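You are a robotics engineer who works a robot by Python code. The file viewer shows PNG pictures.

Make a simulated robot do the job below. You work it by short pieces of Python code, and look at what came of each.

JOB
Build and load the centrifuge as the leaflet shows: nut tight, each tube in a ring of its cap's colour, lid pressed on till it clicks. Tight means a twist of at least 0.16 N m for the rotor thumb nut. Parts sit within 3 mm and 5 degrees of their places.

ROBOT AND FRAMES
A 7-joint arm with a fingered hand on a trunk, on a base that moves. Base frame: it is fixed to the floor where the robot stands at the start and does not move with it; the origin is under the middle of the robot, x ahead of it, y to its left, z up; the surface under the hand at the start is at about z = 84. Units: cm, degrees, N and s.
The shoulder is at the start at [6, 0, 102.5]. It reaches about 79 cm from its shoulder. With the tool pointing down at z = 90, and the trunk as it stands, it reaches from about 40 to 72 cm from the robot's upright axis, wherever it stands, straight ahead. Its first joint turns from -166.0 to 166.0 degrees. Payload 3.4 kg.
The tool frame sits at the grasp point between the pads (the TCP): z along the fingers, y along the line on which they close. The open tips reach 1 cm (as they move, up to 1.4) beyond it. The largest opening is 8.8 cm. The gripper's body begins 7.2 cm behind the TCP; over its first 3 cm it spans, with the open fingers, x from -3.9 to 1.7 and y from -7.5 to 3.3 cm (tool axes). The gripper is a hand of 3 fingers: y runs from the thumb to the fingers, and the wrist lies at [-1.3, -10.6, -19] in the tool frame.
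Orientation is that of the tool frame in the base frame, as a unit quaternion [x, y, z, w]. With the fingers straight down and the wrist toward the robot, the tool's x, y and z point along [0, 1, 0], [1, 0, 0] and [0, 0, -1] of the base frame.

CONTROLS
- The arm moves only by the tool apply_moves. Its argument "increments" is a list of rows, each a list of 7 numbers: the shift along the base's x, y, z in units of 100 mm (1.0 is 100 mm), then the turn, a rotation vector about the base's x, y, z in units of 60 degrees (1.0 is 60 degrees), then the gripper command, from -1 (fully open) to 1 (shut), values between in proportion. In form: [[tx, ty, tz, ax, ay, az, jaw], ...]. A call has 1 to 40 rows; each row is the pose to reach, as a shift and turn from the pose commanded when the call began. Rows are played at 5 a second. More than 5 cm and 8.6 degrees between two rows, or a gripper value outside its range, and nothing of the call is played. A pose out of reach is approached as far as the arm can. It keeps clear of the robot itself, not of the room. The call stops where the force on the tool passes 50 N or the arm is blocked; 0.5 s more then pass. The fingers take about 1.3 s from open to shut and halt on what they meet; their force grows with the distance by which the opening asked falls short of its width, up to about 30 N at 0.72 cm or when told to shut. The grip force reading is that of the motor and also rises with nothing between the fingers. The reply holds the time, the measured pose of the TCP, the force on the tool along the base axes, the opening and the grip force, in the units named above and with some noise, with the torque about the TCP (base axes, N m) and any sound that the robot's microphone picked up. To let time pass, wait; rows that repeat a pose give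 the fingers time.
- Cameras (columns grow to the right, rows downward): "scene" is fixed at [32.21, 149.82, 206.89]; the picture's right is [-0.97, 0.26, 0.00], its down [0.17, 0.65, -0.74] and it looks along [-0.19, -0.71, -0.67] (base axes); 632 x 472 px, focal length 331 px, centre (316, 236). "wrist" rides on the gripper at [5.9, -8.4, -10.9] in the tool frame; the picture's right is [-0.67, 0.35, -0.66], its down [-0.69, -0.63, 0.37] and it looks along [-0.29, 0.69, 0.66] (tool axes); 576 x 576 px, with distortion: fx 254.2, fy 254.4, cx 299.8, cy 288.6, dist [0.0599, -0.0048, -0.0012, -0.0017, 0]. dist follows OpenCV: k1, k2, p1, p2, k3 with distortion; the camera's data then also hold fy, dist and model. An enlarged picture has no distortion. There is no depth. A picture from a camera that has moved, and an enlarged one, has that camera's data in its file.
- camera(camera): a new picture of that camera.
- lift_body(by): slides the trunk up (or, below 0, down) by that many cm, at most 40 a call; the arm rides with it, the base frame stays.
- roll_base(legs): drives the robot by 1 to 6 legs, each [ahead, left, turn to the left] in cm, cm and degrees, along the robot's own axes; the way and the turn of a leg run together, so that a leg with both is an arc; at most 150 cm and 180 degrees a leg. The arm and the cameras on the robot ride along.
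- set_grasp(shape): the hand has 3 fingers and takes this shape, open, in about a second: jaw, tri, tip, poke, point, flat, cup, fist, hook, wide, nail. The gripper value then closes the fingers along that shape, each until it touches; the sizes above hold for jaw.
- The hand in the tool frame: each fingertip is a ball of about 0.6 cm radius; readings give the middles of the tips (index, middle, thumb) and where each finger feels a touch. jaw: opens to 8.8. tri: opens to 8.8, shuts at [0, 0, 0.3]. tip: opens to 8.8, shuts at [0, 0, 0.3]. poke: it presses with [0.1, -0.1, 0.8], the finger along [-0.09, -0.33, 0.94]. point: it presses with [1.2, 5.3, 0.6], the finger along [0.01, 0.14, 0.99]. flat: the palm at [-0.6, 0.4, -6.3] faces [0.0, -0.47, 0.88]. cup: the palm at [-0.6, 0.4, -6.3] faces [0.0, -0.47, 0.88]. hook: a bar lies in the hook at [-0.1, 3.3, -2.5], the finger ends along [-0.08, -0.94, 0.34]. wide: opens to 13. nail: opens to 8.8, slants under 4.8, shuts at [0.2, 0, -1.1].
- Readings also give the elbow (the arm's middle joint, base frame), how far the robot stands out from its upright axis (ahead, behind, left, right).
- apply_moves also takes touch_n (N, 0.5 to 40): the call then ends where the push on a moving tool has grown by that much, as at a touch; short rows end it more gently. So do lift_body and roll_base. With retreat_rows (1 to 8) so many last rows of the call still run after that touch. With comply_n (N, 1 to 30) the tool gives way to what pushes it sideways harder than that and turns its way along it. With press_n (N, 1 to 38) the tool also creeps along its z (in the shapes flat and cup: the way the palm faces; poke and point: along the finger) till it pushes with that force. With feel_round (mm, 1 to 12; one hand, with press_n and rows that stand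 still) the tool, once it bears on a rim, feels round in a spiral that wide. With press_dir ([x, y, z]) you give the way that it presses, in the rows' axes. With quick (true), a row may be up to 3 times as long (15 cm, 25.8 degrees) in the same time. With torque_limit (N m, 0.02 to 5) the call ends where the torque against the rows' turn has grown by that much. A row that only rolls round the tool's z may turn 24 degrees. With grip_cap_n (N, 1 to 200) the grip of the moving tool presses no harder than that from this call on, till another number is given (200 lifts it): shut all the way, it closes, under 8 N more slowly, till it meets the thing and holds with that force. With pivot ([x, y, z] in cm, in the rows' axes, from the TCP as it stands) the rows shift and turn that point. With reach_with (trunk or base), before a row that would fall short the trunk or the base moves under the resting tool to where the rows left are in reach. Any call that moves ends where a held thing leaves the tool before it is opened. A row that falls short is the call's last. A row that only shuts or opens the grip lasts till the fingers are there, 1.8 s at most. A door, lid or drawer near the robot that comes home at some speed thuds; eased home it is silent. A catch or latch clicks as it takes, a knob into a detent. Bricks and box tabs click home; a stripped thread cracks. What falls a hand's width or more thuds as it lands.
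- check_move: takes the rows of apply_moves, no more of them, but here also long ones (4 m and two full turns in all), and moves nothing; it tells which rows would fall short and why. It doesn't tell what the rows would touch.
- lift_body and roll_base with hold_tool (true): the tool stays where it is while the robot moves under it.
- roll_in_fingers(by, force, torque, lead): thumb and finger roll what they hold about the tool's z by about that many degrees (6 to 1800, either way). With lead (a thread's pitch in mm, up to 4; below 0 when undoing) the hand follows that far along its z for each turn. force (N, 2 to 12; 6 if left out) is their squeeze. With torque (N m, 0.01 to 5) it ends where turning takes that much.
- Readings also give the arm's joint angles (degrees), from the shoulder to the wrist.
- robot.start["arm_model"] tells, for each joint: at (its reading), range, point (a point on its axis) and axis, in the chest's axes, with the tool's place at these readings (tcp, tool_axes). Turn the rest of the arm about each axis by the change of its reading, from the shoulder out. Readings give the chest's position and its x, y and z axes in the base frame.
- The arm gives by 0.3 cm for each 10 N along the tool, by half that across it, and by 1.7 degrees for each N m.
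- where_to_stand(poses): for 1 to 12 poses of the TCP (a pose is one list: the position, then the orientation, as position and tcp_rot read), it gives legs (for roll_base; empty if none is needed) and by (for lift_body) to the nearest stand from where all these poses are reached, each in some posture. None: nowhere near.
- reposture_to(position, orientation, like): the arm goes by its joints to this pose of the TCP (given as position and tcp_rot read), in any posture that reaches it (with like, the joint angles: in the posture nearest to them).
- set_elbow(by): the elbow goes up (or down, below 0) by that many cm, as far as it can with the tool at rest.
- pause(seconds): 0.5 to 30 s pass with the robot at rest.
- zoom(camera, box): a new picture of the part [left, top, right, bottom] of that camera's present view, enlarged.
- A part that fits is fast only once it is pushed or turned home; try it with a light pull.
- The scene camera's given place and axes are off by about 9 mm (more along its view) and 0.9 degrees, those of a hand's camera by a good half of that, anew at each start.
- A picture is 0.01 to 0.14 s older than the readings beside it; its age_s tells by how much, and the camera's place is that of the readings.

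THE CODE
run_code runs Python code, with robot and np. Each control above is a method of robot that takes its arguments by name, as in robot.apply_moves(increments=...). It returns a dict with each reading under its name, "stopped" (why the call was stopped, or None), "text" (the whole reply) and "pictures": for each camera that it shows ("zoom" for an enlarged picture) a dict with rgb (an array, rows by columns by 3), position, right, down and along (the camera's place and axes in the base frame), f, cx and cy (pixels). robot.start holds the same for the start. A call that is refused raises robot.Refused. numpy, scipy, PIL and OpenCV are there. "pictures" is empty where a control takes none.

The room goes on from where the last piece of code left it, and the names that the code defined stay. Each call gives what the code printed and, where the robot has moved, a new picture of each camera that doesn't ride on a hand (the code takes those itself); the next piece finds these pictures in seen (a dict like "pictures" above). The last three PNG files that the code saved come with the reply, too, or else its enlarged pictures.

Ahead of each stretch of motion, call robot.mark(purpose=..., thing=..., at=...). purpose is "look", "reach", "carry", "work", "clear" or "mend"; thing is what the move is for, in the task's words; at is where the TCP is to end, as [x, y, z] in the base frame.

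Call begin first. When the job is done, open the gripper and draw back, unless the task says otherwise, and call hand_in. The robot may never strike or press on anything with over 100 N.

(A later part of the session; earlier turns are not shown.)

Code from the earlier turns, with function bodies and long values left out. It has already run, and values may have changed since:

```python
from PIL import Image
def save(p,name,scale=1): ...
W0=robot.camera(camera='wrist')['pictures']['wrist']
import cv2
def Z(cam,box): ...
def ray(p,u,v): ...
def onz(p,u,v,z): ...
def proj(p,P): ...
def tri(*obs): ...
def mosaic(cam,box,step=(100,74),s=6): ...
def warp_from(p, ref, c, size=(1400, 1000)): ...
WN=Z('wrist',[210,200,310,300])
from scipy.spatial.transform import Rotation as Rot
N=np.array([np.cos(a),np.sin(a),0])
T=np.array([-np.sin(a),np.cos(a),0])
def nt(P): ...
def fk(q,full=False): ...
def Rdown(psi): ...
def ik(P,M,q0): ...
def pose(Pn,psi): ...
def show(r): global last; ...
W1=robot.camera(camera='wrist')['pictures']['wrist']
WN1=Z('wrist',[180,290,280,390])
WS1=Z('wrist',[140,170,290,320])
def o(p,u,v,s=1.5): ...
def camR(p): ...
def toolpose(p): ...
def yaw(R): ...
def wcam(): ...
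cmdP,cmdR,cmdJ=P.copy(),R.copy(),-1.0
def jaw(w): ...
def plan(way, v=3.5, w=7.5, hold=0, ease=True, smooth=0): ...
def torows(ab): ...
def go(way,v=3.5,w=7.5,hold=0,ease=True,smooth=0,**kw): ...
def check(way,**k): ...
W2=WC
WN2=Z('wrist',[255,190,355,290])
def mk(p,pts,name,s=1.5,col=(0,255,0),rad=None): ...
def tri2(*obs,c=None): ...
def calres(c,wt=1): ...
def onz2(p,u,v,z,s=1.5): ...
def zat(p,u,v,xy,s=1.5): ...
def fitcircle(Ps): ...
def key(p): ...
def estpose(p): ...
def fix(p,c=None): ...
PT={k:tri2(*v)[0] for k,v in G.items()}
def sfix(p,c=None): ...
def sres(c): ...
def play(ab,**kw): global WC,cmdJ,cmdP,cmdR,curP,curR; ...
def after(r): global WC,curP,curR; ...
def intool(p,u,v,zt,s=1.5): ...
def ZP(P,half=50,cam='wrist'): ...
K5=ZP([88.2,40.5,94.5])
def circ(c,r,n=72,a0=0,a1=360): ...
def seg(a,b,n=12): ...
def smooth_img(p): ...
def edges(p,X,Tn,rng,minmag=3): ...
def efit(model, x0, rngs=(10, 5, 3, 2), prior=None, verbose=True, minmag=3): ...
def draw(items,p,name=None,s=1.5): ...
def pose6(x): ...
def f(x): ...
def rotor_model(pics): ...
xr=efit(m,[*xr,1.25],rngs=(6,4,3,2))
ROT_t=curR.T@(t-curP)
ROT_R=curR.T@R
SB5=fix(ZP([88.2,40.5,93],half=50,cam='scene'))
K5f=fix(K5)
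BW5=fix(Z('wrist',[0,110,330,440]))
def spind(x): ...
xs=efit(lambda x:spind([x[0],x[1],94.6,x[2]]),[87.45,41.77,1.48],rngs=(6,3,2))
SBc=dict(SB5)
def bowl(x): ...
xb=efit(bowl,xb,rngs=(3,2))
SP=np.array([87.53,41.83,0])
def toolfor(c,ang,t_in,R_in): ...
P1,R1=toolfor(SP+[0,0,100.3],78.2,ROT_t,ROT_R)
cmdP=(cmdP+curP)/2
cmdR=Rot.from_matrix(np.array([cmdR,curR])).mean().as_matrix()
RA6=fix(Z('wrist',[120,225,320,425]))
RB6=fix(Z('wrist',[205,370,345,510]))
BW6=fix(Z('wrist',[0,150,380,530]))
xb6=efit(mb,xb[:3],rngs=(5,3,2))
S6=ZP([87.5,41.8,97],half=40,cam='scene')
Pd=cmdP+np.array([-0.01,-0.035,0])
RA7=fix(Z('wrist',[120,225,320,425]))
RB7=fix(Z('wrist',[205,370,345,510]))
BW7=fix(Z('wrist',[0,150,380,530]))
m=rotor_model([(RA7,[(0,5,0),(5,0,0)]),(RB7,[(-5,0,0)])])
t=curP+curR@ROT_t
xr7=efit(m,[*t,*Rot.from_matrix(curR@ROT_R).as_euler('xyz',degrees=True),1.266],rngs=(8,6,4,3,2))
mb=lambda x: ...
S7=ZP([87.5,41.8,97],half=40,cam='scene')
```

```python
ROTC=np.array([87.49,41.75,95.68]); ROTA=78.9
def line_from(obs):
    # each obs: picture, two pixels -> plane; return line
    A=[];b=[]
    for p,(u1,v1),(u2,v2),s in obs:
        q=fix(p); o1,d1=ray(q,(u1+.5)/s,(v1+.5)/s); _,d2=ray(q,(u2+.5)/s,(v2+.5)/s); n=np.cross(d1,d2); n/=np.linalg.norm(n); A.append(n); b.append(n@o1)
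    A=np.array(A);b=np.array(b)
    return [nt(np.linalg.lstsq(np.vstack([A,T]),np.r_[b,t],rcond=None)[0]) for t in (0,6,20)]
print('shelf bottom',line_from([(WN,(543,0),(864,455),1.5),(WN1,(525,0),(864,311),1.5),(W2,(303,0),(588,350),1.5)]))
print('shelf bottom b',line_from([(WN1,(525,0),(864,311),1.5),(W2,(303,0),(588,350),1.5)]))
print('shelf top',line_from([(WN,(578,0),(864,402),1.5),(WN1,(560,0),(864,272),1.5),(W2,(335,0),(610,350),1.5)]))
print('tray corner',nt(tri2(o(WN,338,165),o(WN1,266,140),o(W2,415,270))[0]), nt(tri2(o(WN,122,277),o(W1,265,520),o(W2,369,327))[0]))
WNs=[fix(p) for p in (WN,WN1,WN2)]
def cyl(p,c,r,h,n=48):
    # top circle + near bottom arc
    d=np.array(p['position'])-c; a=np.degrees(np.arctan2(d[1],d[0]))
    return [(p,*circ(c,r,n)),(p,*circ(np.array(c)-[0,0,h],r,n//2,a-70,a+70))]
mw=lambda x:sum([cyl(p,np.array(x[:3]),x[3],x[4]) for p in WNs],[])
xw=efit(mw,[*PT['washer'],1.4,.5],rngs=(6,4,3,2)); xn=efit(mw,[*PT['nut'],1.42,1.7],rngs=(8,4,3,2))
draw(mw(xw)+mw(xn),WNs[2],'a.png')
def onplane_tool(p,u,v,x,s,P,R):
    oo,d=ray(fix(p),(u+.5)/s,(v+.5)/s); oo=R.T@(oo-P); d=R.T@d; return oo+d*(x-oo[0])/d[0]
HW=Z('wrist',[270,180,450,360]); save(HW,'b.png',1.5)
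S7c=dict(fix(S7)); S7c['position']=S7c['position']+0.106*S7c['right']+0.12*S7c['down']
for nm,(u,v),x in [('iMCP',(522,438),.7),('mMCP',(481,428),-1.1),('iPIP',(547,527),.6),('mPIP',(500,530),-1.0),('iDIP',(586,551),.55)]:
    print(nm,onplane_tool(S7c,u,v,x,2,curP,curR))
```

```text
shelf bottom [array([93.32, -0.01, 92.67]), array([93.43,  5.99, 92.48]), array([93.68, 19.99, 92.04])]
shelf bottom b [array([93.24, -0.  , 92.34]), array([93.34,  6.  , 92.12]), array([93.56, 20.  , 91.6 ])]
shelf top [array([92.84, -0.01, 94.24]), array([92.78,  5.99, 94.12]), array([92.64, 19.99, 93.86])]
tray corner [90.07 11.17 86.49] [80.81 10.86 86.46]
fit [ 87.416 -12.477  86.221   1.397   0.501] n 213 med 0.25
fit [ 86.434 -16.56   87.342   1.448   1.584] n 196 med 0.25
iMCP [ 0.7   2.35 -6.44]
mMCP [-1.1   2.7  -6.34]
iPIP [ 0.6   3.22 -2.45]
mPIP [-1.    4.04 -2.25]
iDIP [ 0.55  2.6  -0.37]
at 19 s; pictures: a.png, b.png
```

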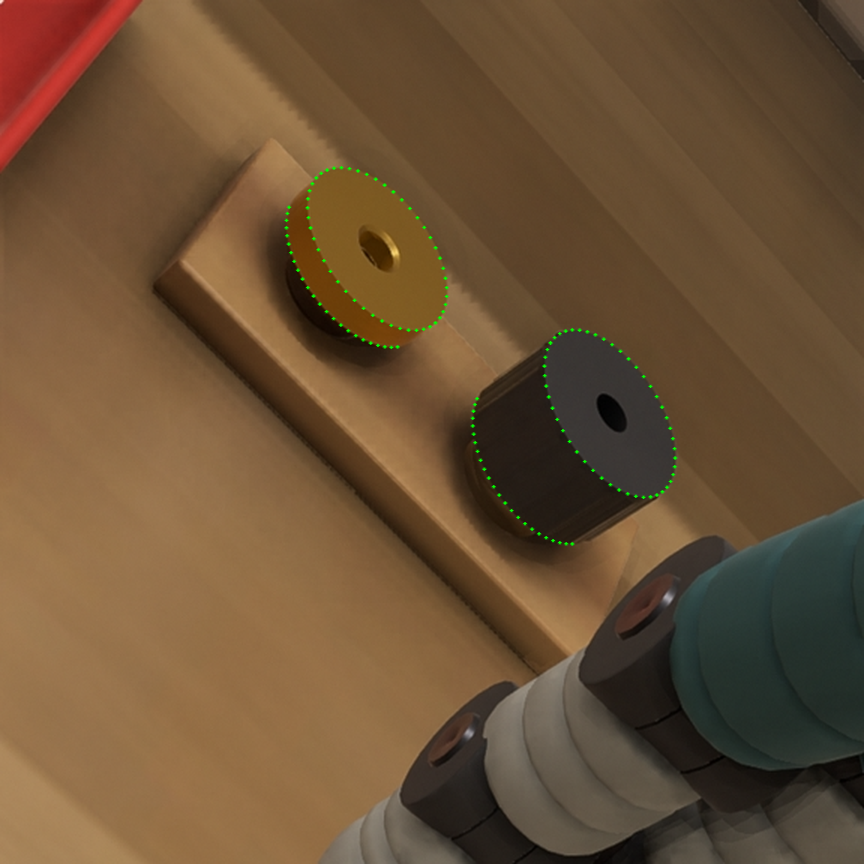

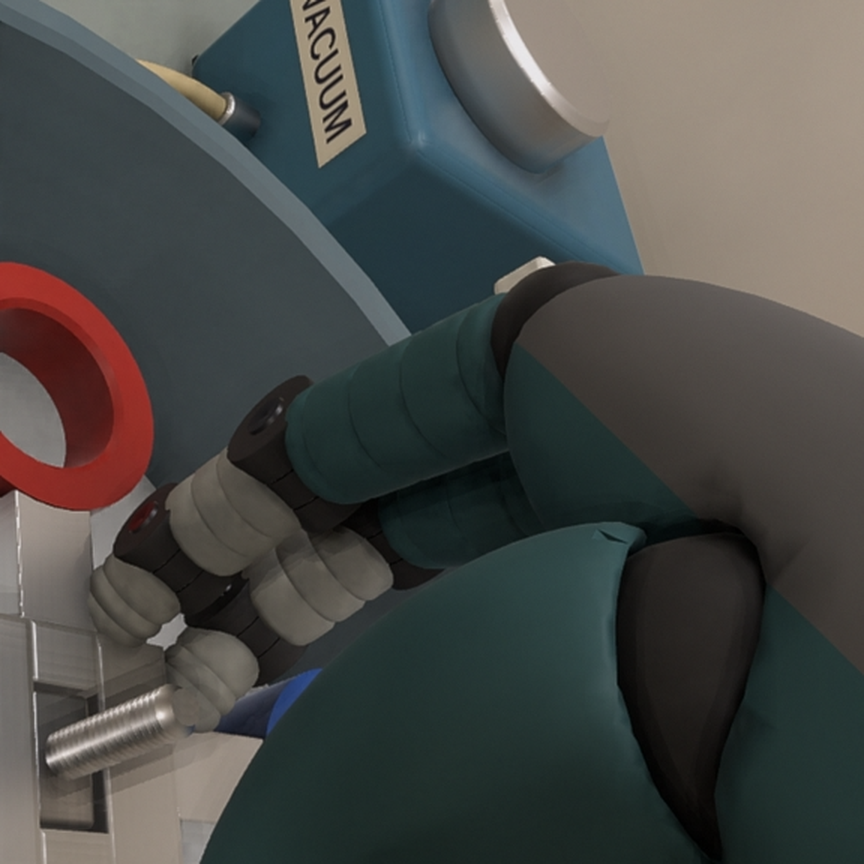

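```python
for z in (94.5,96.1):
    print(z,'bottom', [nt(onz2(p,u,v,z)) for p,u,v in [(WN,543,0),(WN,864,455),(WN1,525,0),(WN1,864,311),(W2,303,0),(W2,588,350),(WS1,0,160),(WS1,790,864)]])
    print(z,'top', [nt(onz2(p,u,v,z)) for p,u,v in [(WN,578,0),(WN,864,402),(WN1,560,0),(WN1,864,272),(WS1,0,120),(WS1,830,864)]])
W2f=fix(W2);W1f=fix(W1);W0f=fix(W0)
def L(n,z,t0=-10,t1=25): return np.array([n*N+t*T+[0,0,z] for t in np.linspace(t0,t1,36)])
ims=[draw([L(91.3,96.1),L(91.3,94.6)],p,None,2)[y0:y0+500,x0:x0+500] for p,x0,y0 in [(W0f,300,100),(W1f,200,280),(W2f,380,0)]]
Image.fromarray(np.hstack(ims)).save('a.png')
print(tri2(o(W2,492,136),o(WS1,539,572)),tri2(o(W2,510,135),o(WS1,581,579)), tri2(o(W2,488,141),o(WS1,537,579)))
```

```text
94.5 bottom [array([91.65, 10.83, 94.5 ]), array([91.78, -3.94, 94.5 ]), array([91.51, 10.08, 94.5 ]), array([91.62,  0.42, 94.5 ]), array([85.88, 23.4 , 94.5 ]), array([87.92, -2.42, 94.5 ]), array([91.31, 29.98, 94.5 ]), array([92.25,  1.34, 94.5 ])]
94.5 top [array([92.98, 10.48, 94.5 ]), array([93.24, -2.8 , 94.5 ]), array([92.1 ,  9.54, 94.5 ]), array([92.37,  0.86, 94.5 ]), array([92.24, 30.83, 94.5 ]), array([93.36,  0.12, 94.5 ])]
96.1 bottom [array([89.4, 10.3, 96.1]), array([89.53, -3.8 , 96.1 ]), array([90.31, 10.37, 96.1 ]), array([90.42,  1.14, 96.1 ]), array([81.94, 21.55, 96.1 ]), array([83.67, -0.4 , 96.1 ]), array([90.12, 29.37, 96.1 ]), array([91.02,  2.02, 96.1 ])]
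96.1 top [array([90.67,  9.97, 96.1 ]), array([90.92, -2.71, 96.1 ]), array([90.87,  9.84, 96.1 ]), array([91.13,  1.56, 96.1 ]), array([91.01, 30.18, 96.1 ]), array([92.08,  0.85, 96.1 ])]
(array([92.87, -6.2 , 96.53]), [0.07, 0.07]) (array([92.81, -7.07, 97.43]), [0.02, 0.02]) (array([92.91, -6.27, 96.15]), [0.0, 0.0])
at 19 s; pictures: a.png
```

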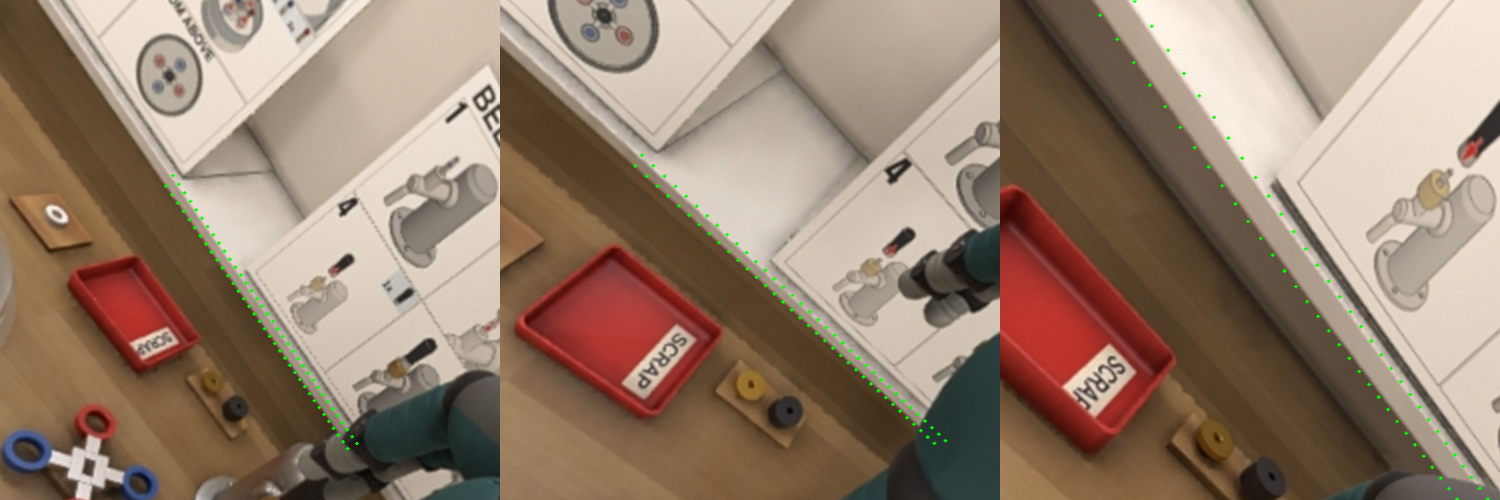

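```python
def lean(R,deg): return Rot.from_rotvec(-np.radians(deg)*T).as_matrix()@R
RW=lean(Rdown(-12-28),7); print('tool z in nt',nt(RW[:,2]))
WA=np.array([87.416,-12.477,86.221-.25])
PW=WA+[0,0,.06]-RW@np.array([-0.1,-0.08,0.27]); print(PW)
PWa=PW-3.2*N+[0,0,6.5]
cmdP=curP.copy()-[0,0,.05]
way=[(cmdP+[0,0,4.5],None,None),(cmdP+[-1,-6,6],None,None),(PWa+[0.5,9,5],lean(Rdown(-28),6),None),(PWa,RW,None)]
cmdJ0=cmdJ; cmdJ=jaw(4.3); check(way+[(PW,RW,None)],smooth=1); cmdJ=cmdJ0
```

```text
tool z in nt [ 0.12 -0.   -0.99]
[ 87.51 -12.44  86.31]
every row is in reach
fingertips at the last pose, as now bent (base frame): [[89.5, -13.4, 86.2], [88.5, -14.4, 86.1], [85.8, -10.9, 85.7]]
at 19 s; pictures: scene
```

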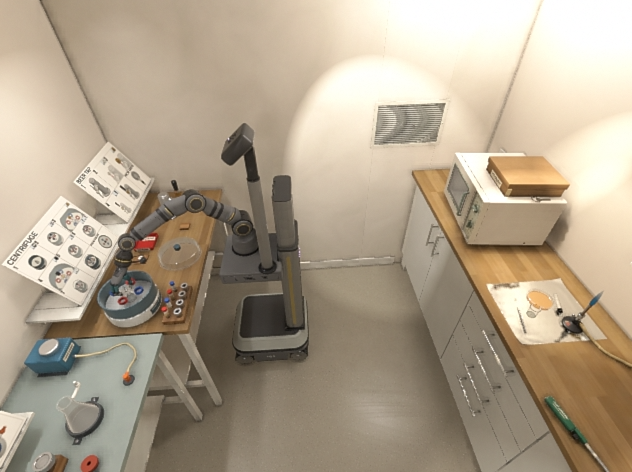

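```python
RW=lean(Rdown(-12-28),6); PW=WA+[0,0,.04]-RW@np.array([-0.1,-0.08,0.27]); PWa=PW-3.2*N+[0,0,6.5]
robot.mark(purpose='clear',thing='rotor',at=[float(x) for x in cmdP+[0,0,4.5]])
r=go([(None,None,jaw(4.4))])
robot.mark(purpose='reach',thing='brass washer',at=[float(x) for x in PW])
way=[(cmdP+[0,0,4.5],None,None),(cmdP+[-1,-6,6],None,None),(PWa+[0.5,9,5],lean(Rdown(-28),5),None),(PWa,RW,jaw(4.3))]
r=go(way,smooth=1,v=3.8)
W8=WC; save(W8,'w8.png',1.5)
N8=fix(ZP((WA+PT['nut'])/2,half=55))
mw=lambda x:cyl(N8,np.array(x[:3]),1.397,.5)+cyl(N8,np.array(x[:3])+xn[:3]-xw[:3],1.448,1.584)
x8=efit(mw,xw[:3],rngs=(14,8,4,2)); draw(mw(x8),N8,'a.png')
S8=ZP(curP+[0,0,3],half=40,cam='scene'); save(S8,'b.png',2)
```

```text
{'stopped': None, 'time_s': 19.8, 'position': [87.72, 41.47, 95.45], 'tcp_rot': [0.381, 0.925, 0.0, -0.008], 'ft_force': [0.0, -0.6, 0.5], 'torque': [-0.01, 0.02, 0.03], 'grip_width': 4.39, 'gripper_force': 0.1, 'fingertips': [[0.53, 2.76, 0.26], [-0.93, 2.8, 0.29], [-0.01, -2.99, 0.18]], 'joint angles': [-16.5, 37.0, 18.8, 73.8, 10.1, 38.6, -34.8]}
{'mean force': [0.14, 0.27, 1.28], "joints allow a turn about the tool's z of": [100.0, -40.0]}
est [87.74 41.56 95.5 ] yaw 45.28 tilt [-0.76  0.37] | cmd [87.73 41.56 95.52] 45.23
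{'stopped': None, 'time_s': 24.6, 'position': [84.46, -11.88, 92.78], 'tcp_rot': [0.904, 0.423, 0.043, 0.032], 'ft_force': [-0.9, 0.1, -0.1], 'torque': [0.0, -0.01, 0.0], 'grip_width': 4.39, 'gripper_force': 0.0, 'fingertips': [[0.53, 2.76, 0.26], [-0.93, 2.8, 0.29], [0.04, -2.88, 0.16]], 'joint angles': [11.1, 32.9, -12.6, 86.9, 10.0, 18.6, 1.4]}
{"joints allow a turn about the tool's z of": [80.0, -80.0]}
est [ 84.43 -11.78  92.69] yaw -39.99 tilt [ 6.01 -1.22] | cmd [ 84.38 -11.78  92.79] -40.13
fit [ 87.473 -12.468  86.167] n 130 med 0.02
at 25 s; pictures: scene, w8.png, a.png, b.png
```

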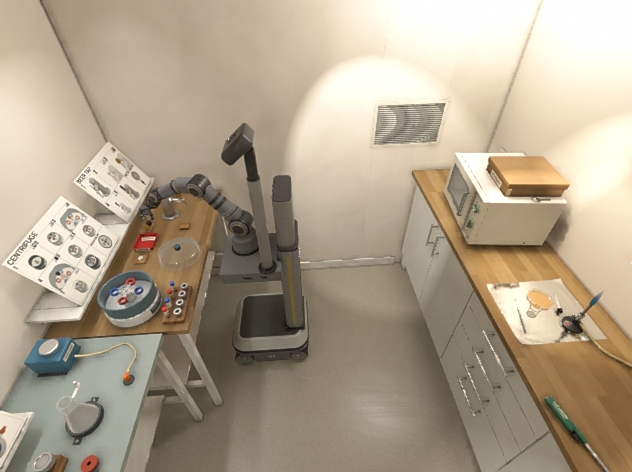

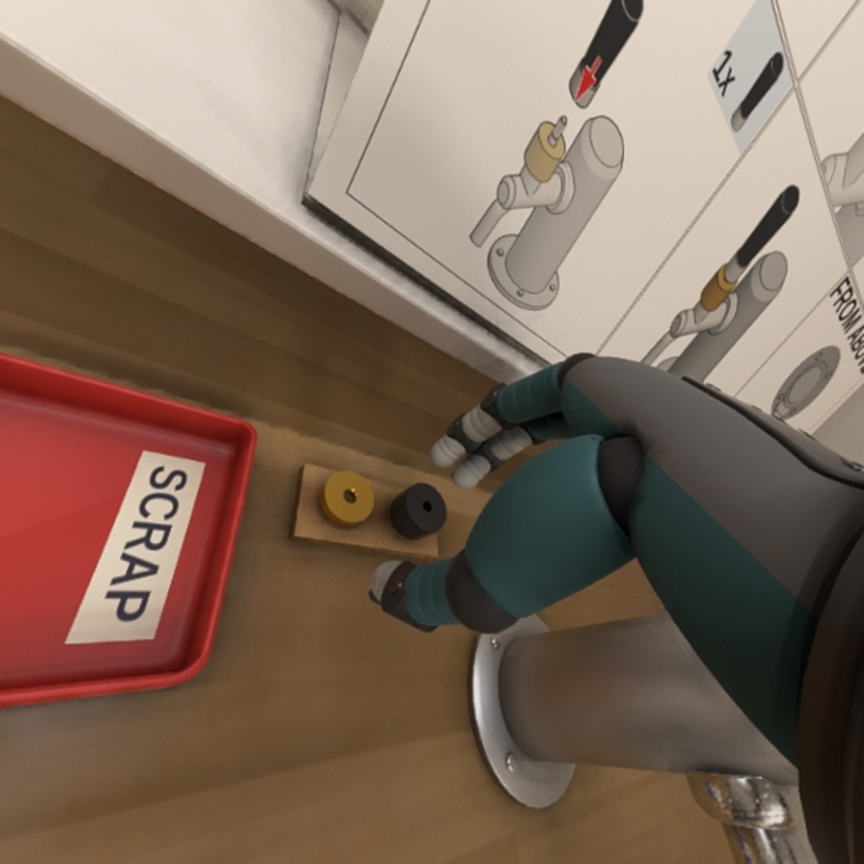

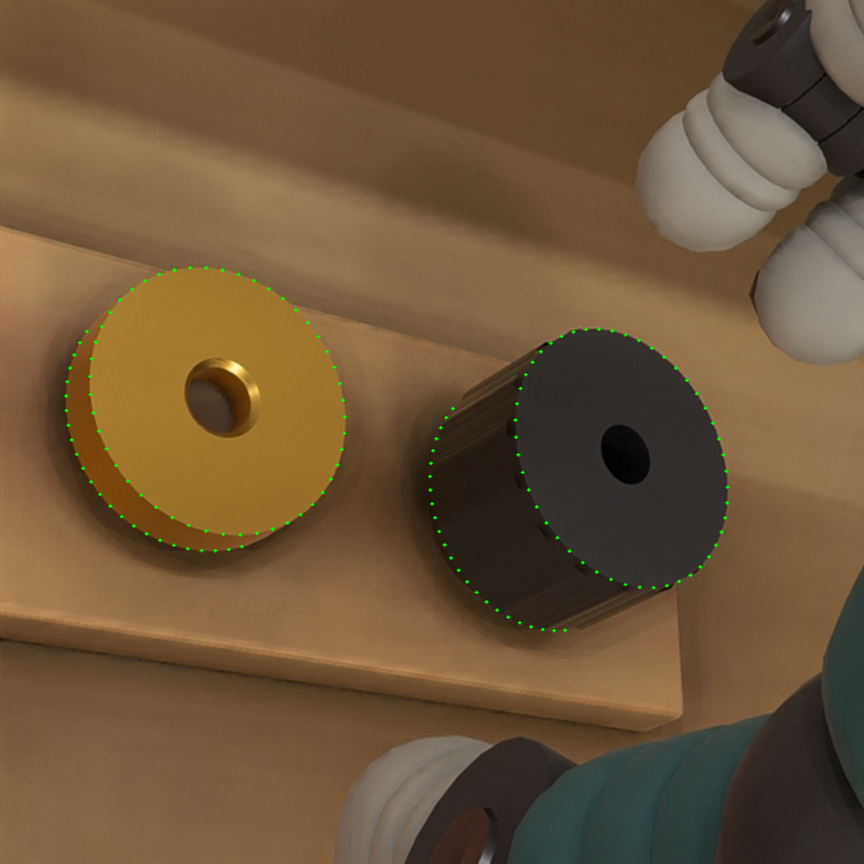

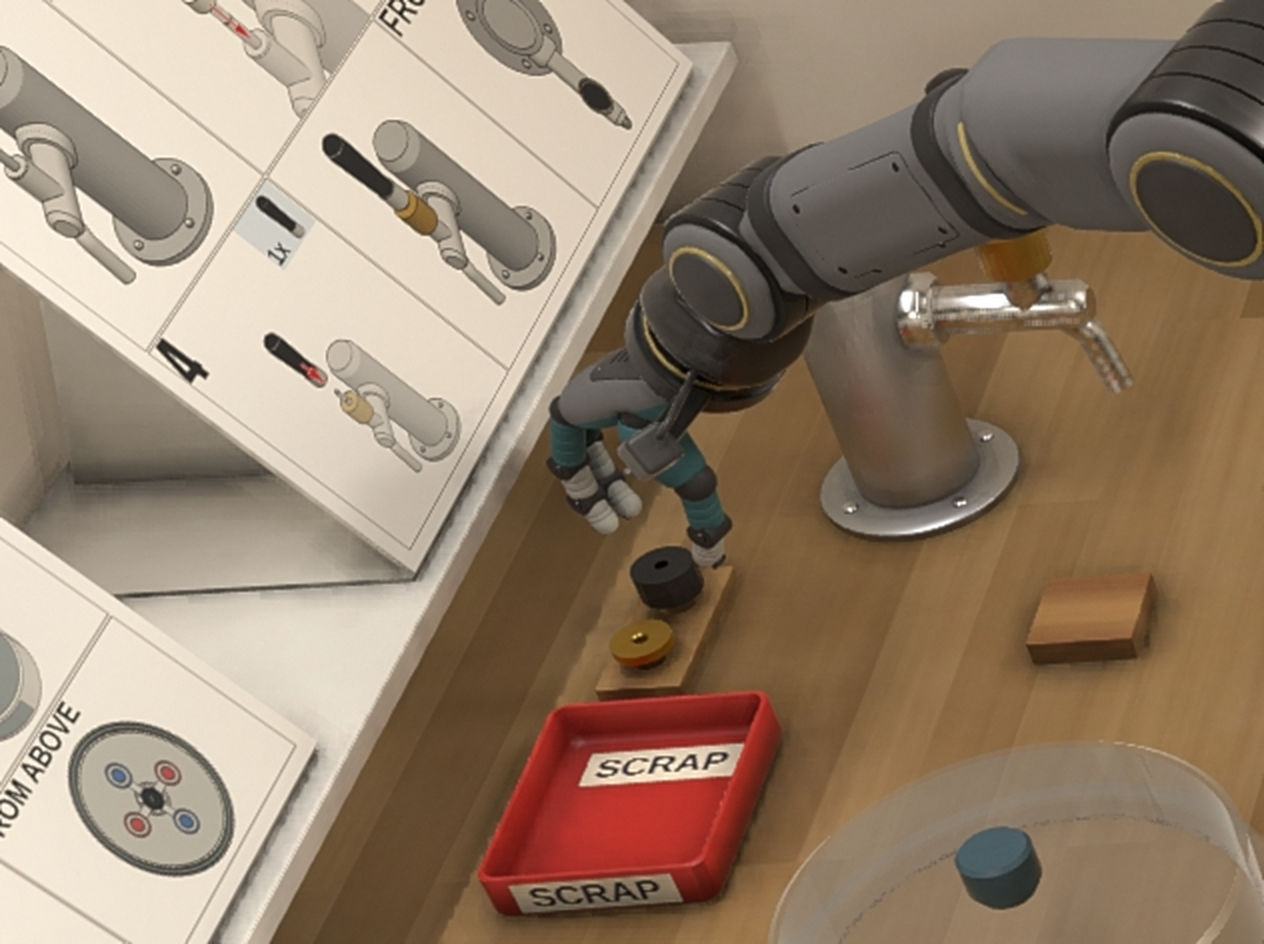

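```python
WA=np.array([87.445,-12.47,86.19-.25])
PW=WA+[0,0,.04]-RW@np.array([-0.1,-0.05,0.25])
cmdP=(cmdP+curP)/2
robot.mark(purpose='reach',thing='brass washer',at=[float(x) for x in PW])
r=go([(PW-.35*N+[0,0,1.5],None,None),(PW,None,None)],v=.5,ease=False,smooth=1,touch_n=3)
N9=fix(Z('wrist',[225,270,355,400]))
mw=lambda x:cyl(N9,np.array(x[:3]),1.397,.5)
x9=efit(mw,WA+[0,0,.25],rngs=(14,8,4,2)); print('in tool',curR.T@(x9-[0,0,.25]-curP))
print([curP+curR@np.array(t) for t in last['fingertips']])
draw(mw(x9),N9,'a.png')
S9=ZP(curP+[0,0,3],half=40,cam='scene'); save(S9,'b.png',2)
```

```text
{'stopped': None, 'time_s': 28.1, 'position': [87.61, -12.41, 86.24], 'tcp_rot': [0.904, 0.424, 0.043, 0.032], 'ft_force': [-0.7, 1.1, 0.0], 'torque': [-0.01, -0.02, 0.01], 'grip_width': 4.39, 'gripper_force': 0.0, 'fingertips': [[0.53, 2.76, 0.26], [-0.93, 2.8, 0.29], [0.04, -2.88, 0.16]], 'joint angles': [11.2, 45.7, -11.5, 78.6, 11.0, 14.1, 2.9]}
{"joints allow a turn about the tool's z of": [70.0, -70.0]}
est [ 87.58 -12.39  86.23] yaw -39.90 tilt [ 6.01 -1.21] | cmd [ 87.52 -12.42  86.24] -40.13
fit [ 87.442 -12.449  86.218] n 72 med 0.02
in tool [-0.15 -0.09  0.25]
[array([ 90.05, -13.75,  86.26]), array([ 89.16, -14.9 ,  86.16]), array([ 85.42, -10.52,  85.81])]
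at 28 s; pictures: scene, a.png, b.png
```

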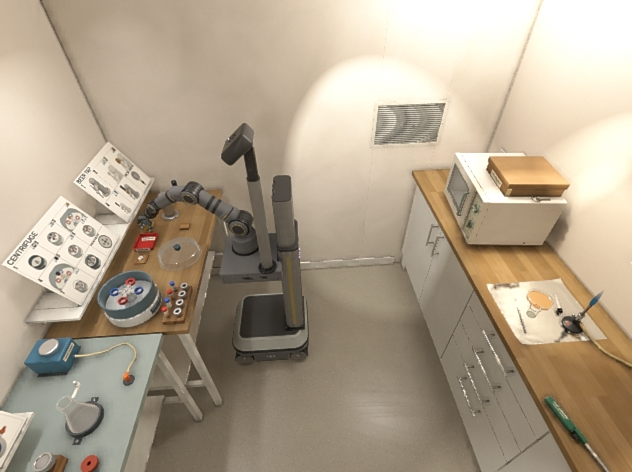

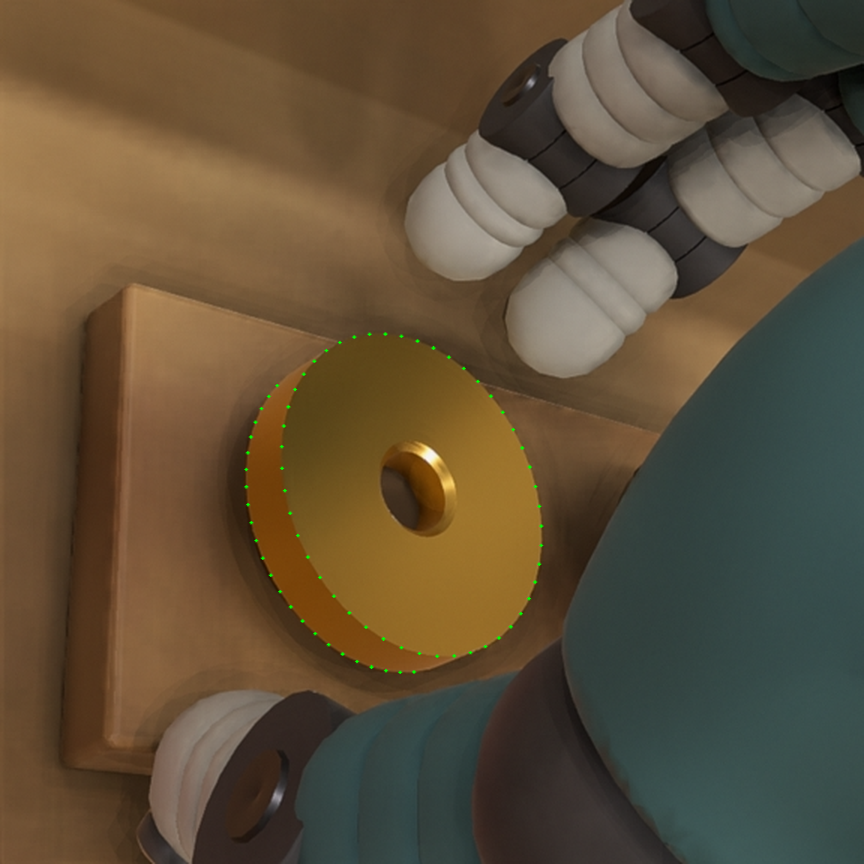

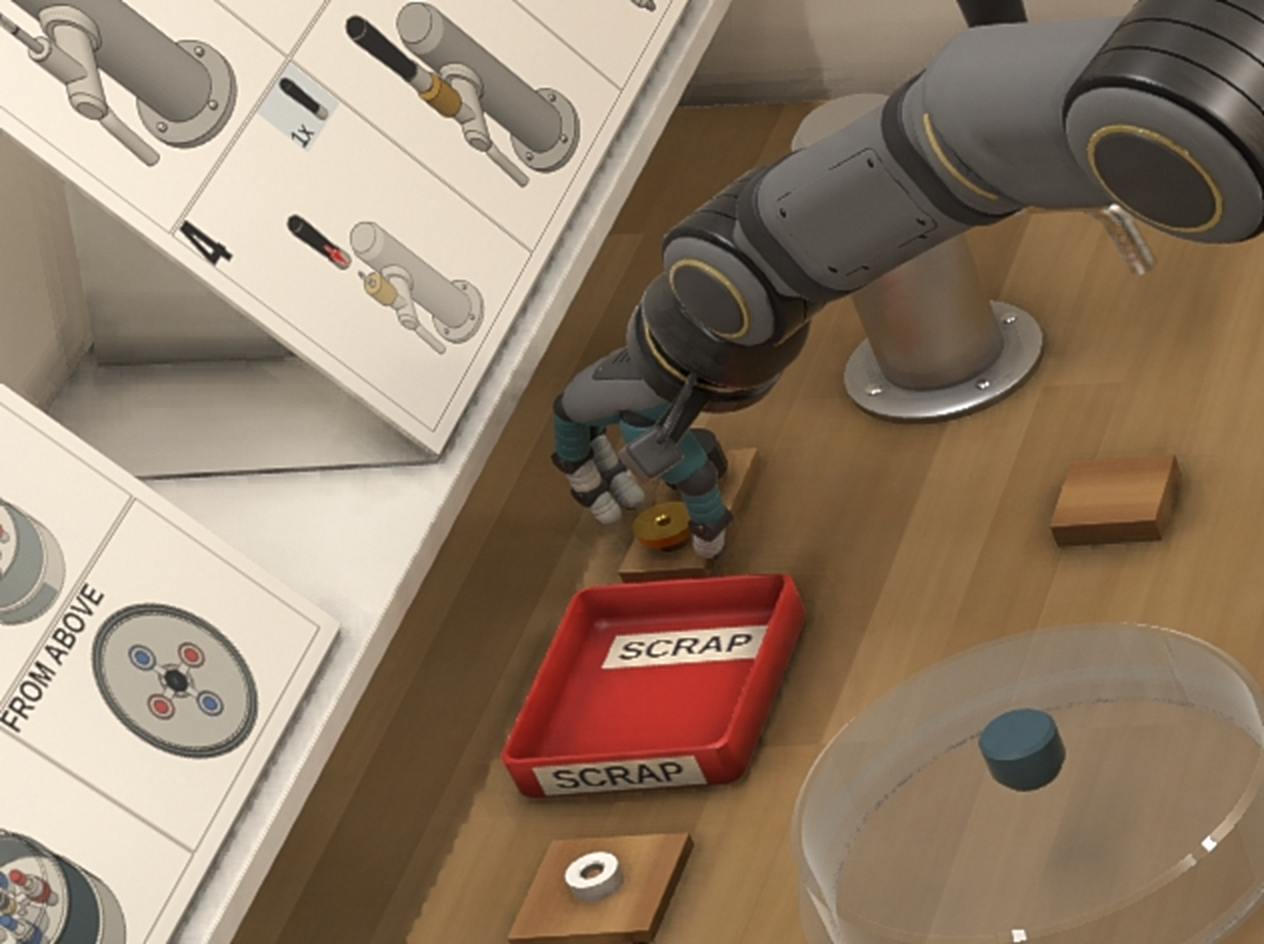

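```python
r=go([(None,None,1.0)],hold=2,grip_cap_n=8)
N10=fix(Z('wrist',[225,270,355,400]))
def disc_model(p,r,h,extra=None,arc=(0,360)):
    def m(x):
        R=Rot.from_euler('xy',x[3:5],degrees=True).as_matrix(); c=np.array(x[:3]); d=R.T@(p['position']-c); a=np.degrees(np.arctan2(d[1],d[0]))
        cs=[circ([0,0,0],r,60),circ([0,0,-h],r,30,a-70,a+70)]
        if extra: cs.append(circ([0,0,0],extra,24))
        return [(p,X@R.T+c,Tn@R.T) for X,Tn in cs]
    return m
mw=disc_model(N10,1.397,.5)
x10=efit(mw,[*x9,0,0],rngs=(20,14,8,4,2)); print('in tool',curR.T@(x10[:3]-curP))
draw(mw(x10),N10,'a.png')
```

```text
{'stopped': None, 'time_s': 29.7, 'position': [87.59, -12.4, 86.21], 'tcp_rot': [0.904, 0.424, 0.043, 0.032], 'ft_force': [-1.1, 0.8, 0.5], 'torque': [-0.02, -0.02, -0.01], 'grip_width': 2.28, 'gripper_force': 8.0, 'fingertips': [[0.51, 1.39, 0.34], [-0.9, 1.48, 0.3], [0.06, -1.92, 0.21]], 'joint angles': [11.2, 45.7, -11.5, 78.7, 11.0, 14.1, 2.9]}
{'mean force': [0.02, -0.23, 0.21], 'touch': [[0.32, 0.99, 0.31], [-0.81, 1.06, 0.23], [-0.04, -1.53, 0.18]], "joints allow a turn about the tool's z of": [70.0, -70.0]}
est [ 87.55 -12.37  86.19] yaw -39.90 tilt [ 5.98 -1.2 ] | cmd [ 87.52 -12.42  86.24] -40.13
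fit [ 87.284 -12.46   86.195  -0.683  -2.039] n 61 med 0.21
in tool [-0.24 -0.15 -0.03]
at 30 s; pictures: scene, a.png
```

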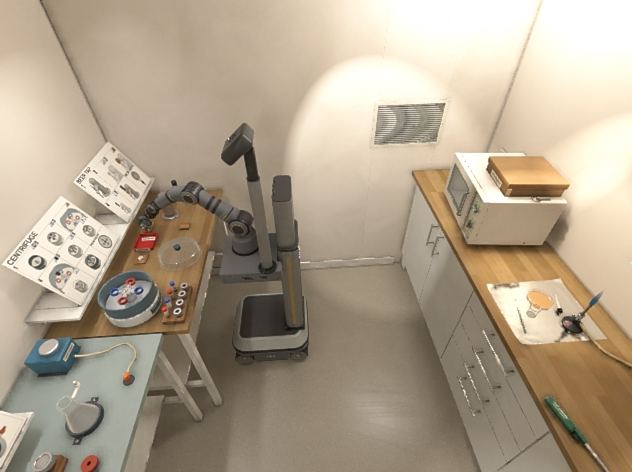

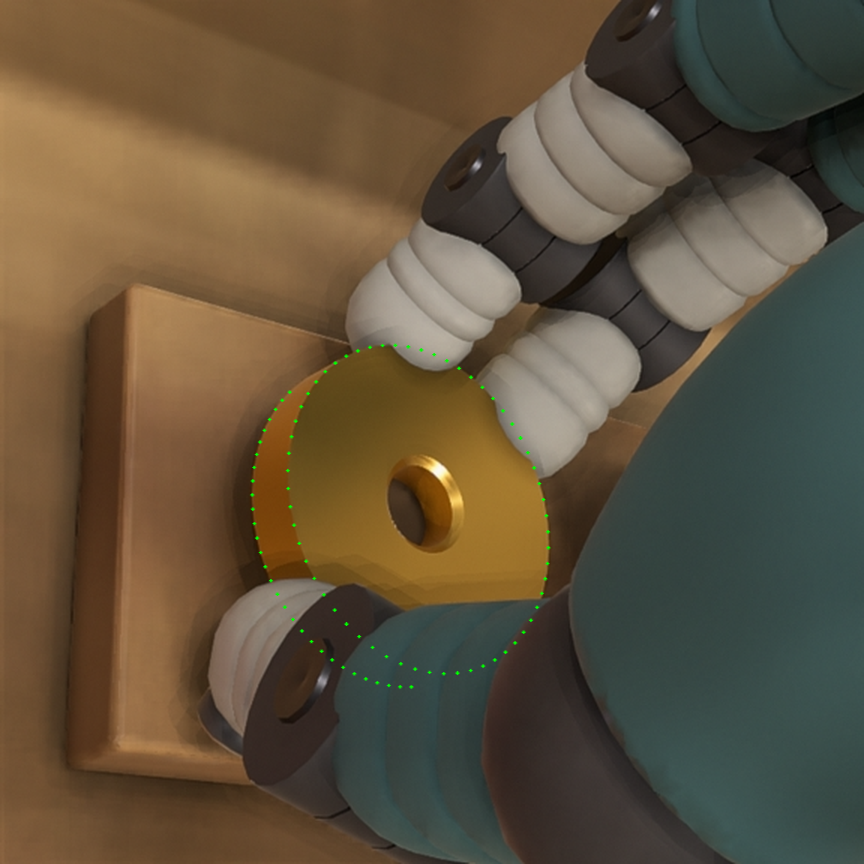

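```python
def level_tool(psi,nrm_in):
    # tool orientation with yaw psi that makes the tool-frame axis nrm_in point up
    R=Rdown(psi); v=R@nrm_in; ax=np.cross(v,[0,0,1]); an=np.arcsin(np.linalg.norm(ax))
    return (Rot.from_rotvec(ax/np.linalg.norm(ax)*an).as_matrix() if an>1e-6 else np.eye(3))@R
wn=curR.T@Rot.from_euler('xy',x10[3:5],degrees=True).as_matrix()[:,2]; wt=curR.T@(x10[:3]-curP); print(wn,wt)
R2=level_tool(30,wn); P2=np.array([87.49,41.76,97.68+.5+2.6])-R2@wt
robot.mark(purpose='carry',thing='brass washer',at=[float(x) for x in P2-[0,0,4.3]])
way=[(cmdP-.3*N+[0,0,1.4],None,None),(cmdP-3.2*N+[0,0,6.5],None,None),(cmdP-4*N+9*T+[0,0,13],lean(Rdown(-28),5),None),(P2+[-1.5,-9,1.8],level_tool(22,wn),None),(P2,R2,None)]
ab=plan(way[:2],v=1.3,ease=False)
sv=(cmdP,cmdR,cmdJ); cmdP,cmdR,cmdJ=ab[-1]; ab+=plan(way[2:],v=3.8,smooth=1); cmdP,cmdR,cmdJ=sv
r=play(ab)
W11=WC; save(W11,'w.png',1.5)
N11=fix(Z('wrist',[215,270,355,410])); mw=disc_model(N11,1.397,.5)
x11=efit(mw,[*(curP+curR@wt),0,0],rngs=(14,8,4,2)); print('in tool',curR.T@(x11[:3]-curP)); draw(mw(x11),N11,'a.png')
```

```text
[ 0.04  0.06 -1.  ] [-0.24 -0.15 -0.03]
{'stopped': None, 'time_s': 35.6, 'position': [87.46, 41.98, 100.71], 'tcp_rot': [0.5, 0.865, 0.033, -0.004], 'ft_force': [0.7, -0.3, 0.4], 'torque': [0.01, 0.02, 0.02], 'grip_width': 1.93, 'gripper_force': 7.6, 'fingertips': [[0.51, 1.39, 0.34], [-0.99, 1.46, 0.43], [0.06, -1.92, 0.21]], 'joint angles': [-21.9, 28.4, 13.7, 77.5, 3.5, 35.5, -11.8]}
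{'touch': [[0.29, 0.98, 0.35], [-0.77, 1.19, 0.23], [-0.07, -1.51, 0.29]], "joints allow a turn about the tool's z of": [90.0, -60.0]}
est [ 87.51  42.04 100.72] yaw 29.95 tilt [1.59 3.49] | cmd [ 87.5   42.04 100.77] 29.94
fit [ 87.556  41.729 100.593  -0.212   0.676] n 62 med 0.24
in tool [-0.3  -0.12  0.11]
at 36 s; pictures: scene, w.png, a.png
```

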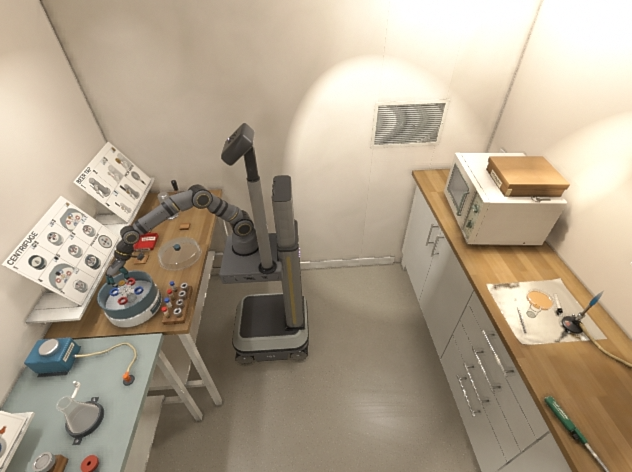

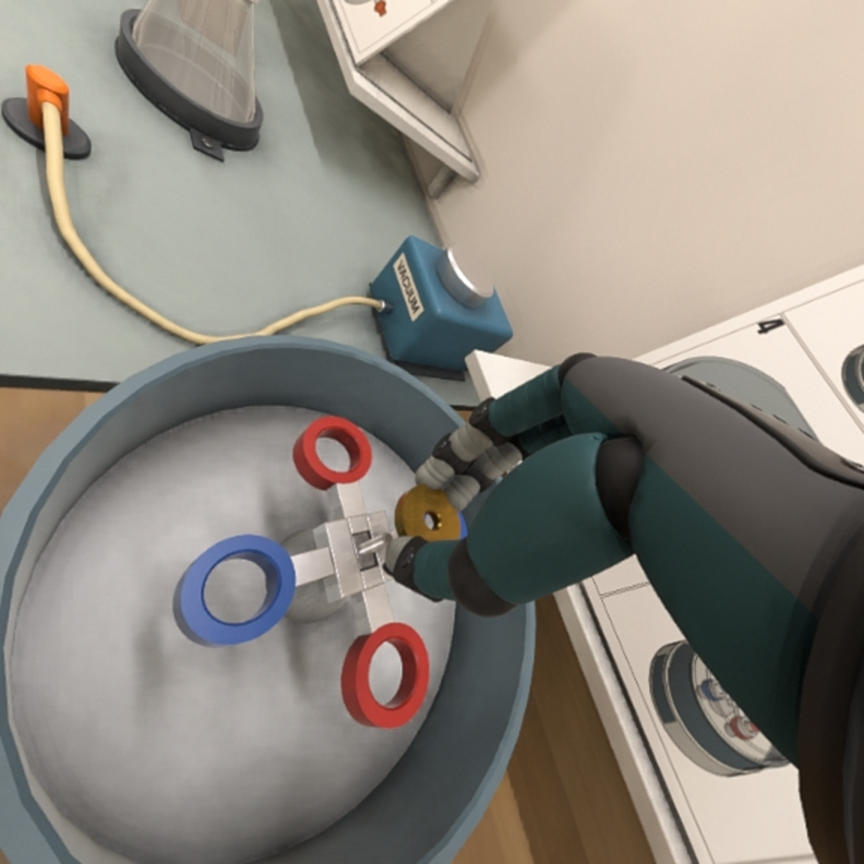

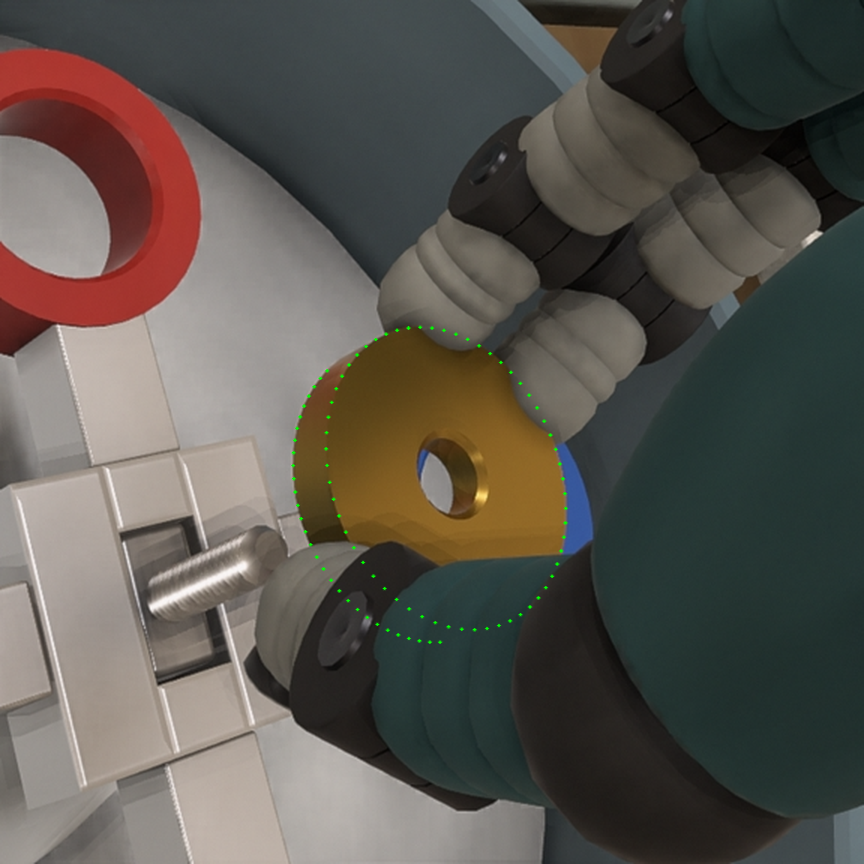

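```python
RA11=fix(Z('wrist',[105,265,305,465])); RB11=fix(Z('wrist',[200,385,320,505]))
m=rotor_model([(RA11,[(0,5,0),(5,0,0)]),(RB11,[(-5,0,0)])])
xr11=efit(m,[*ROTC,0,0,ROTA,1.266],rngs=(10,6,4,3,2))
print('stud top in 7',zat(RA7,1070,597,xr7,2), onz2(RA7,1070,597,xr7[2]+2.0,2)-xr7[:3])
print('stud top in 11',zat(N11,270,549,xr11), onz2(N11,270,549,xr11[2]+2.0)-xr11[:3])
# chamfer radius from the picture before the grasp
xc=efit(lambda x:[(N9,*circ(x9,x[0],40))],[.43],rngs=(4,2))
def masked(m,poly,s):
    def mm(x):
        out=[]
        for i,(p,X,Tn) in enumerate(m(x)):
            if i not in keep:
                uv=proj(p,X)*s; keep[i]=np.array([all(cv2.pointPolygonTest(np.float32(pl),(float(a),float(b)),False)<0 for pl in poly) for a,b in uv])
            out.append((p,X[keep[i]],Tn[keep[i]]))
        return out
    keep={}
    return mm
poly=[[(300,535),(420,525),(600,540),(600,700),(280,700)],[(405,300),(560,330),(575,450),(545,450),(490,380),(420,340)]]
mw=masked(disc_model(N11,1.397,.5,xc[0]),poly,1.5)
x11=efit(mw,x11,rngs=(4,3,2),minmag=2); print('in tool',curR.T@(x11[:3]-curP)); 
TC=fix(Z('wrist',[225,300,321,396]))
draw(mw(x11),N11,'a.png')
S11=fix(ZP([87.5,41.8,98],half=38,cam='scene'))
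m=rotor_model([(S11,[(0,5,0),(5,0,0)])])
d=efit(lambda d:m(np.r_[xr11[:3]+d[0]*S11['right']+d[1]*S11['down'],xr11[3:]]),[0,0],rngs=(4,3,2))
S11['position']=S11['position']-d[0]*S11['right']-d[1]*S11['down']
im=draw(m(xr11)+[circ(x11[:3],1.397,24)[0],np.array([x11[:3]]),np.array([xr11[:3]+[0,0,2]])],S11,None,4)
uv=(proj(S11,[87.5,41.8,98.5])[0]*4).astype(int); Image.fromarray(im[uv[1]-300:uv[1]+300,uv[0]-400:uv[0]+400]).save('b.png')
```

```text
fit [87.539 41.717 95.631  0.017  0.442 79.008  1.171] n 323 med 0.39
stud top in 7 (np.float64(97.61807238653027), np.float64(0.03129003117281553)) [-0.07  0.02  2.  ]
stud top in 11 (np.float64(97.61884501413444), np.float64(0.0530622352287891)) [-0.01  0.05  2.  ]
fit [0.414] n 39 med 0.27
fit [ 87.463  41.723 100.702   0.316   0.896] n 59 med 0.19
in tool [-0.25 -0.2  -0.  ]
fit [-0.11  -0.099] n 239 med 0.26
at 36 s; pictures: a.png, b.png
```

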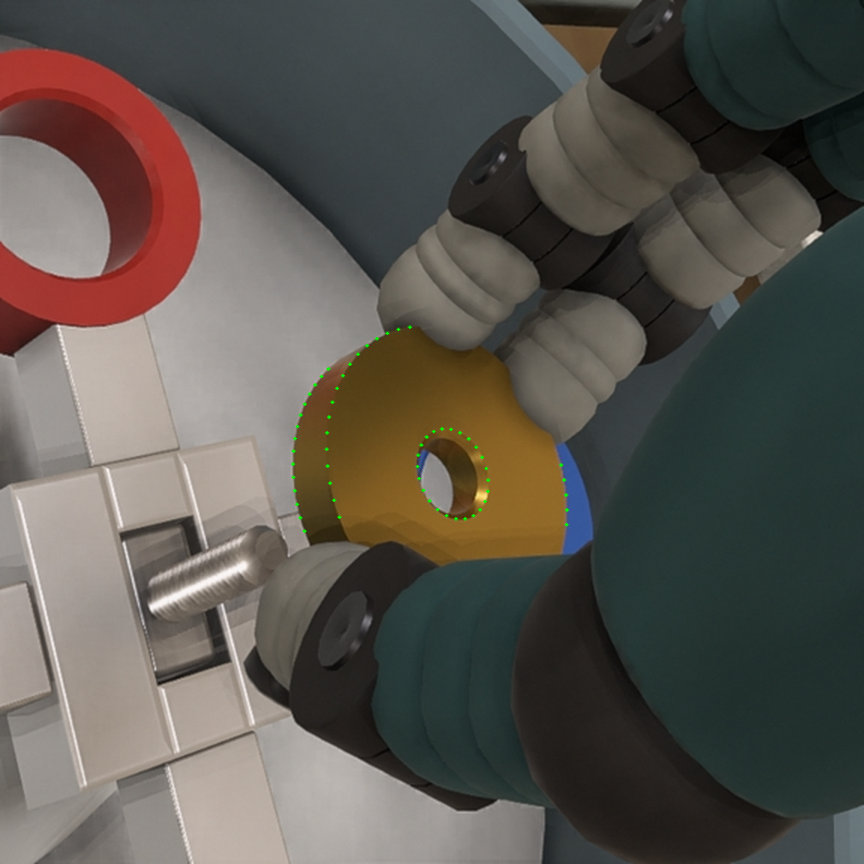

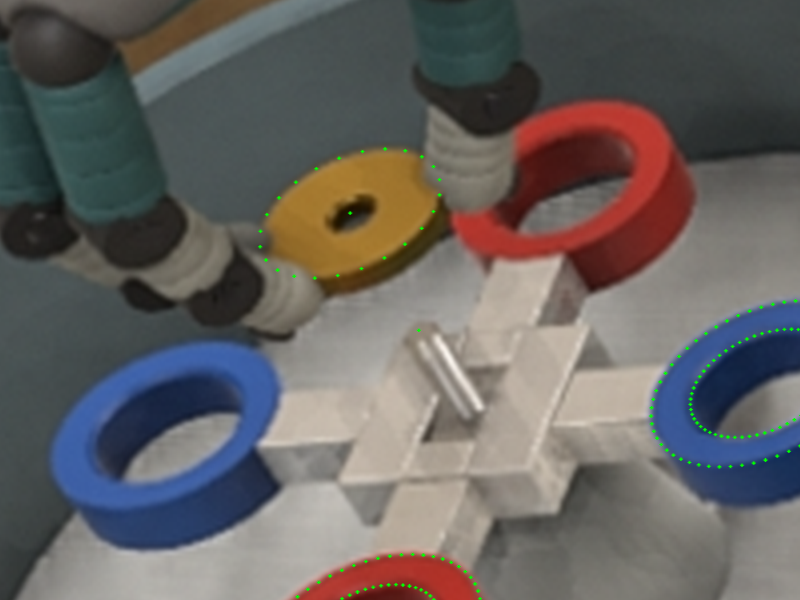

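```python
def rotor2(pics,rads=(1.8,1.266)):
    def m(x):
        t,R=pose6(x); out=[]
        for p,rings in pics:
            for c in rings:
                for r_ in rads:
                    X,Tn=circ(c,r_,60); out.append((p,X@R.T+t,Tn@R.T))
        return out
    return m
pics=[(RA11,[(0,5,0),(5,0,0)]),(RB11,[(-5,0,0)])]
xr11=efit(rotor2(pics,(1.8,)),xr11[:6],rngs=(6,4,2)); xr11=efit(rotor2(pics),xr11,rngs=(2,2))
print('stud top in 11',zat(N11,270,549,xr11), onz2(N11,270,549,xr11[2]+2.0), 'base',onz2(N11,170,599,xr11[2]-.1))
S11=fix(ZP([87.5,41.8,98],half=38,cam='scene'))
m=rotor2([(S11,[(0,5,0),(5,0,0),(0,-5,0)])],(1.8,))
d=efit(lambda d:m(np.r_[xr11[:3]+d[0]*S11['right']+d[1]*S11['down'],xr11[3:]]),[0,0],rngs=(4,3,2))
S11['position']=S11['position']-d[0]*S11['right']-d[1]*S11['down']
ms=lambda x:[(S11,*circ(x[:3],1.397,40))]
xx=efit(lambda x:mw(x)+ms(x)*3,x11,rngs=(3,2),minmag=2)
draw(rotor2(pics)(xr11),RA11,'a.png',2)
```

```text
fit [87.538 41.716 95.674  0.034  0.029 79.002] n 180 med 0.23
fit [87.537 41.716 95.678  0.006  0.026 78.998] n 345 med 0.01
stud top in 11 (np.float64(97.62058076346804), np.float64(0.054612977585343746)) [87.5  41.77 97.68] base [87.53 41.72 95.58]
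fit [-0.103 -0.087] n 180 med 0.03
fit [ 87.462  41.723 100.705   0.269   0.933] n 161 med 0.25
at 36 s; pictures: a.png
```

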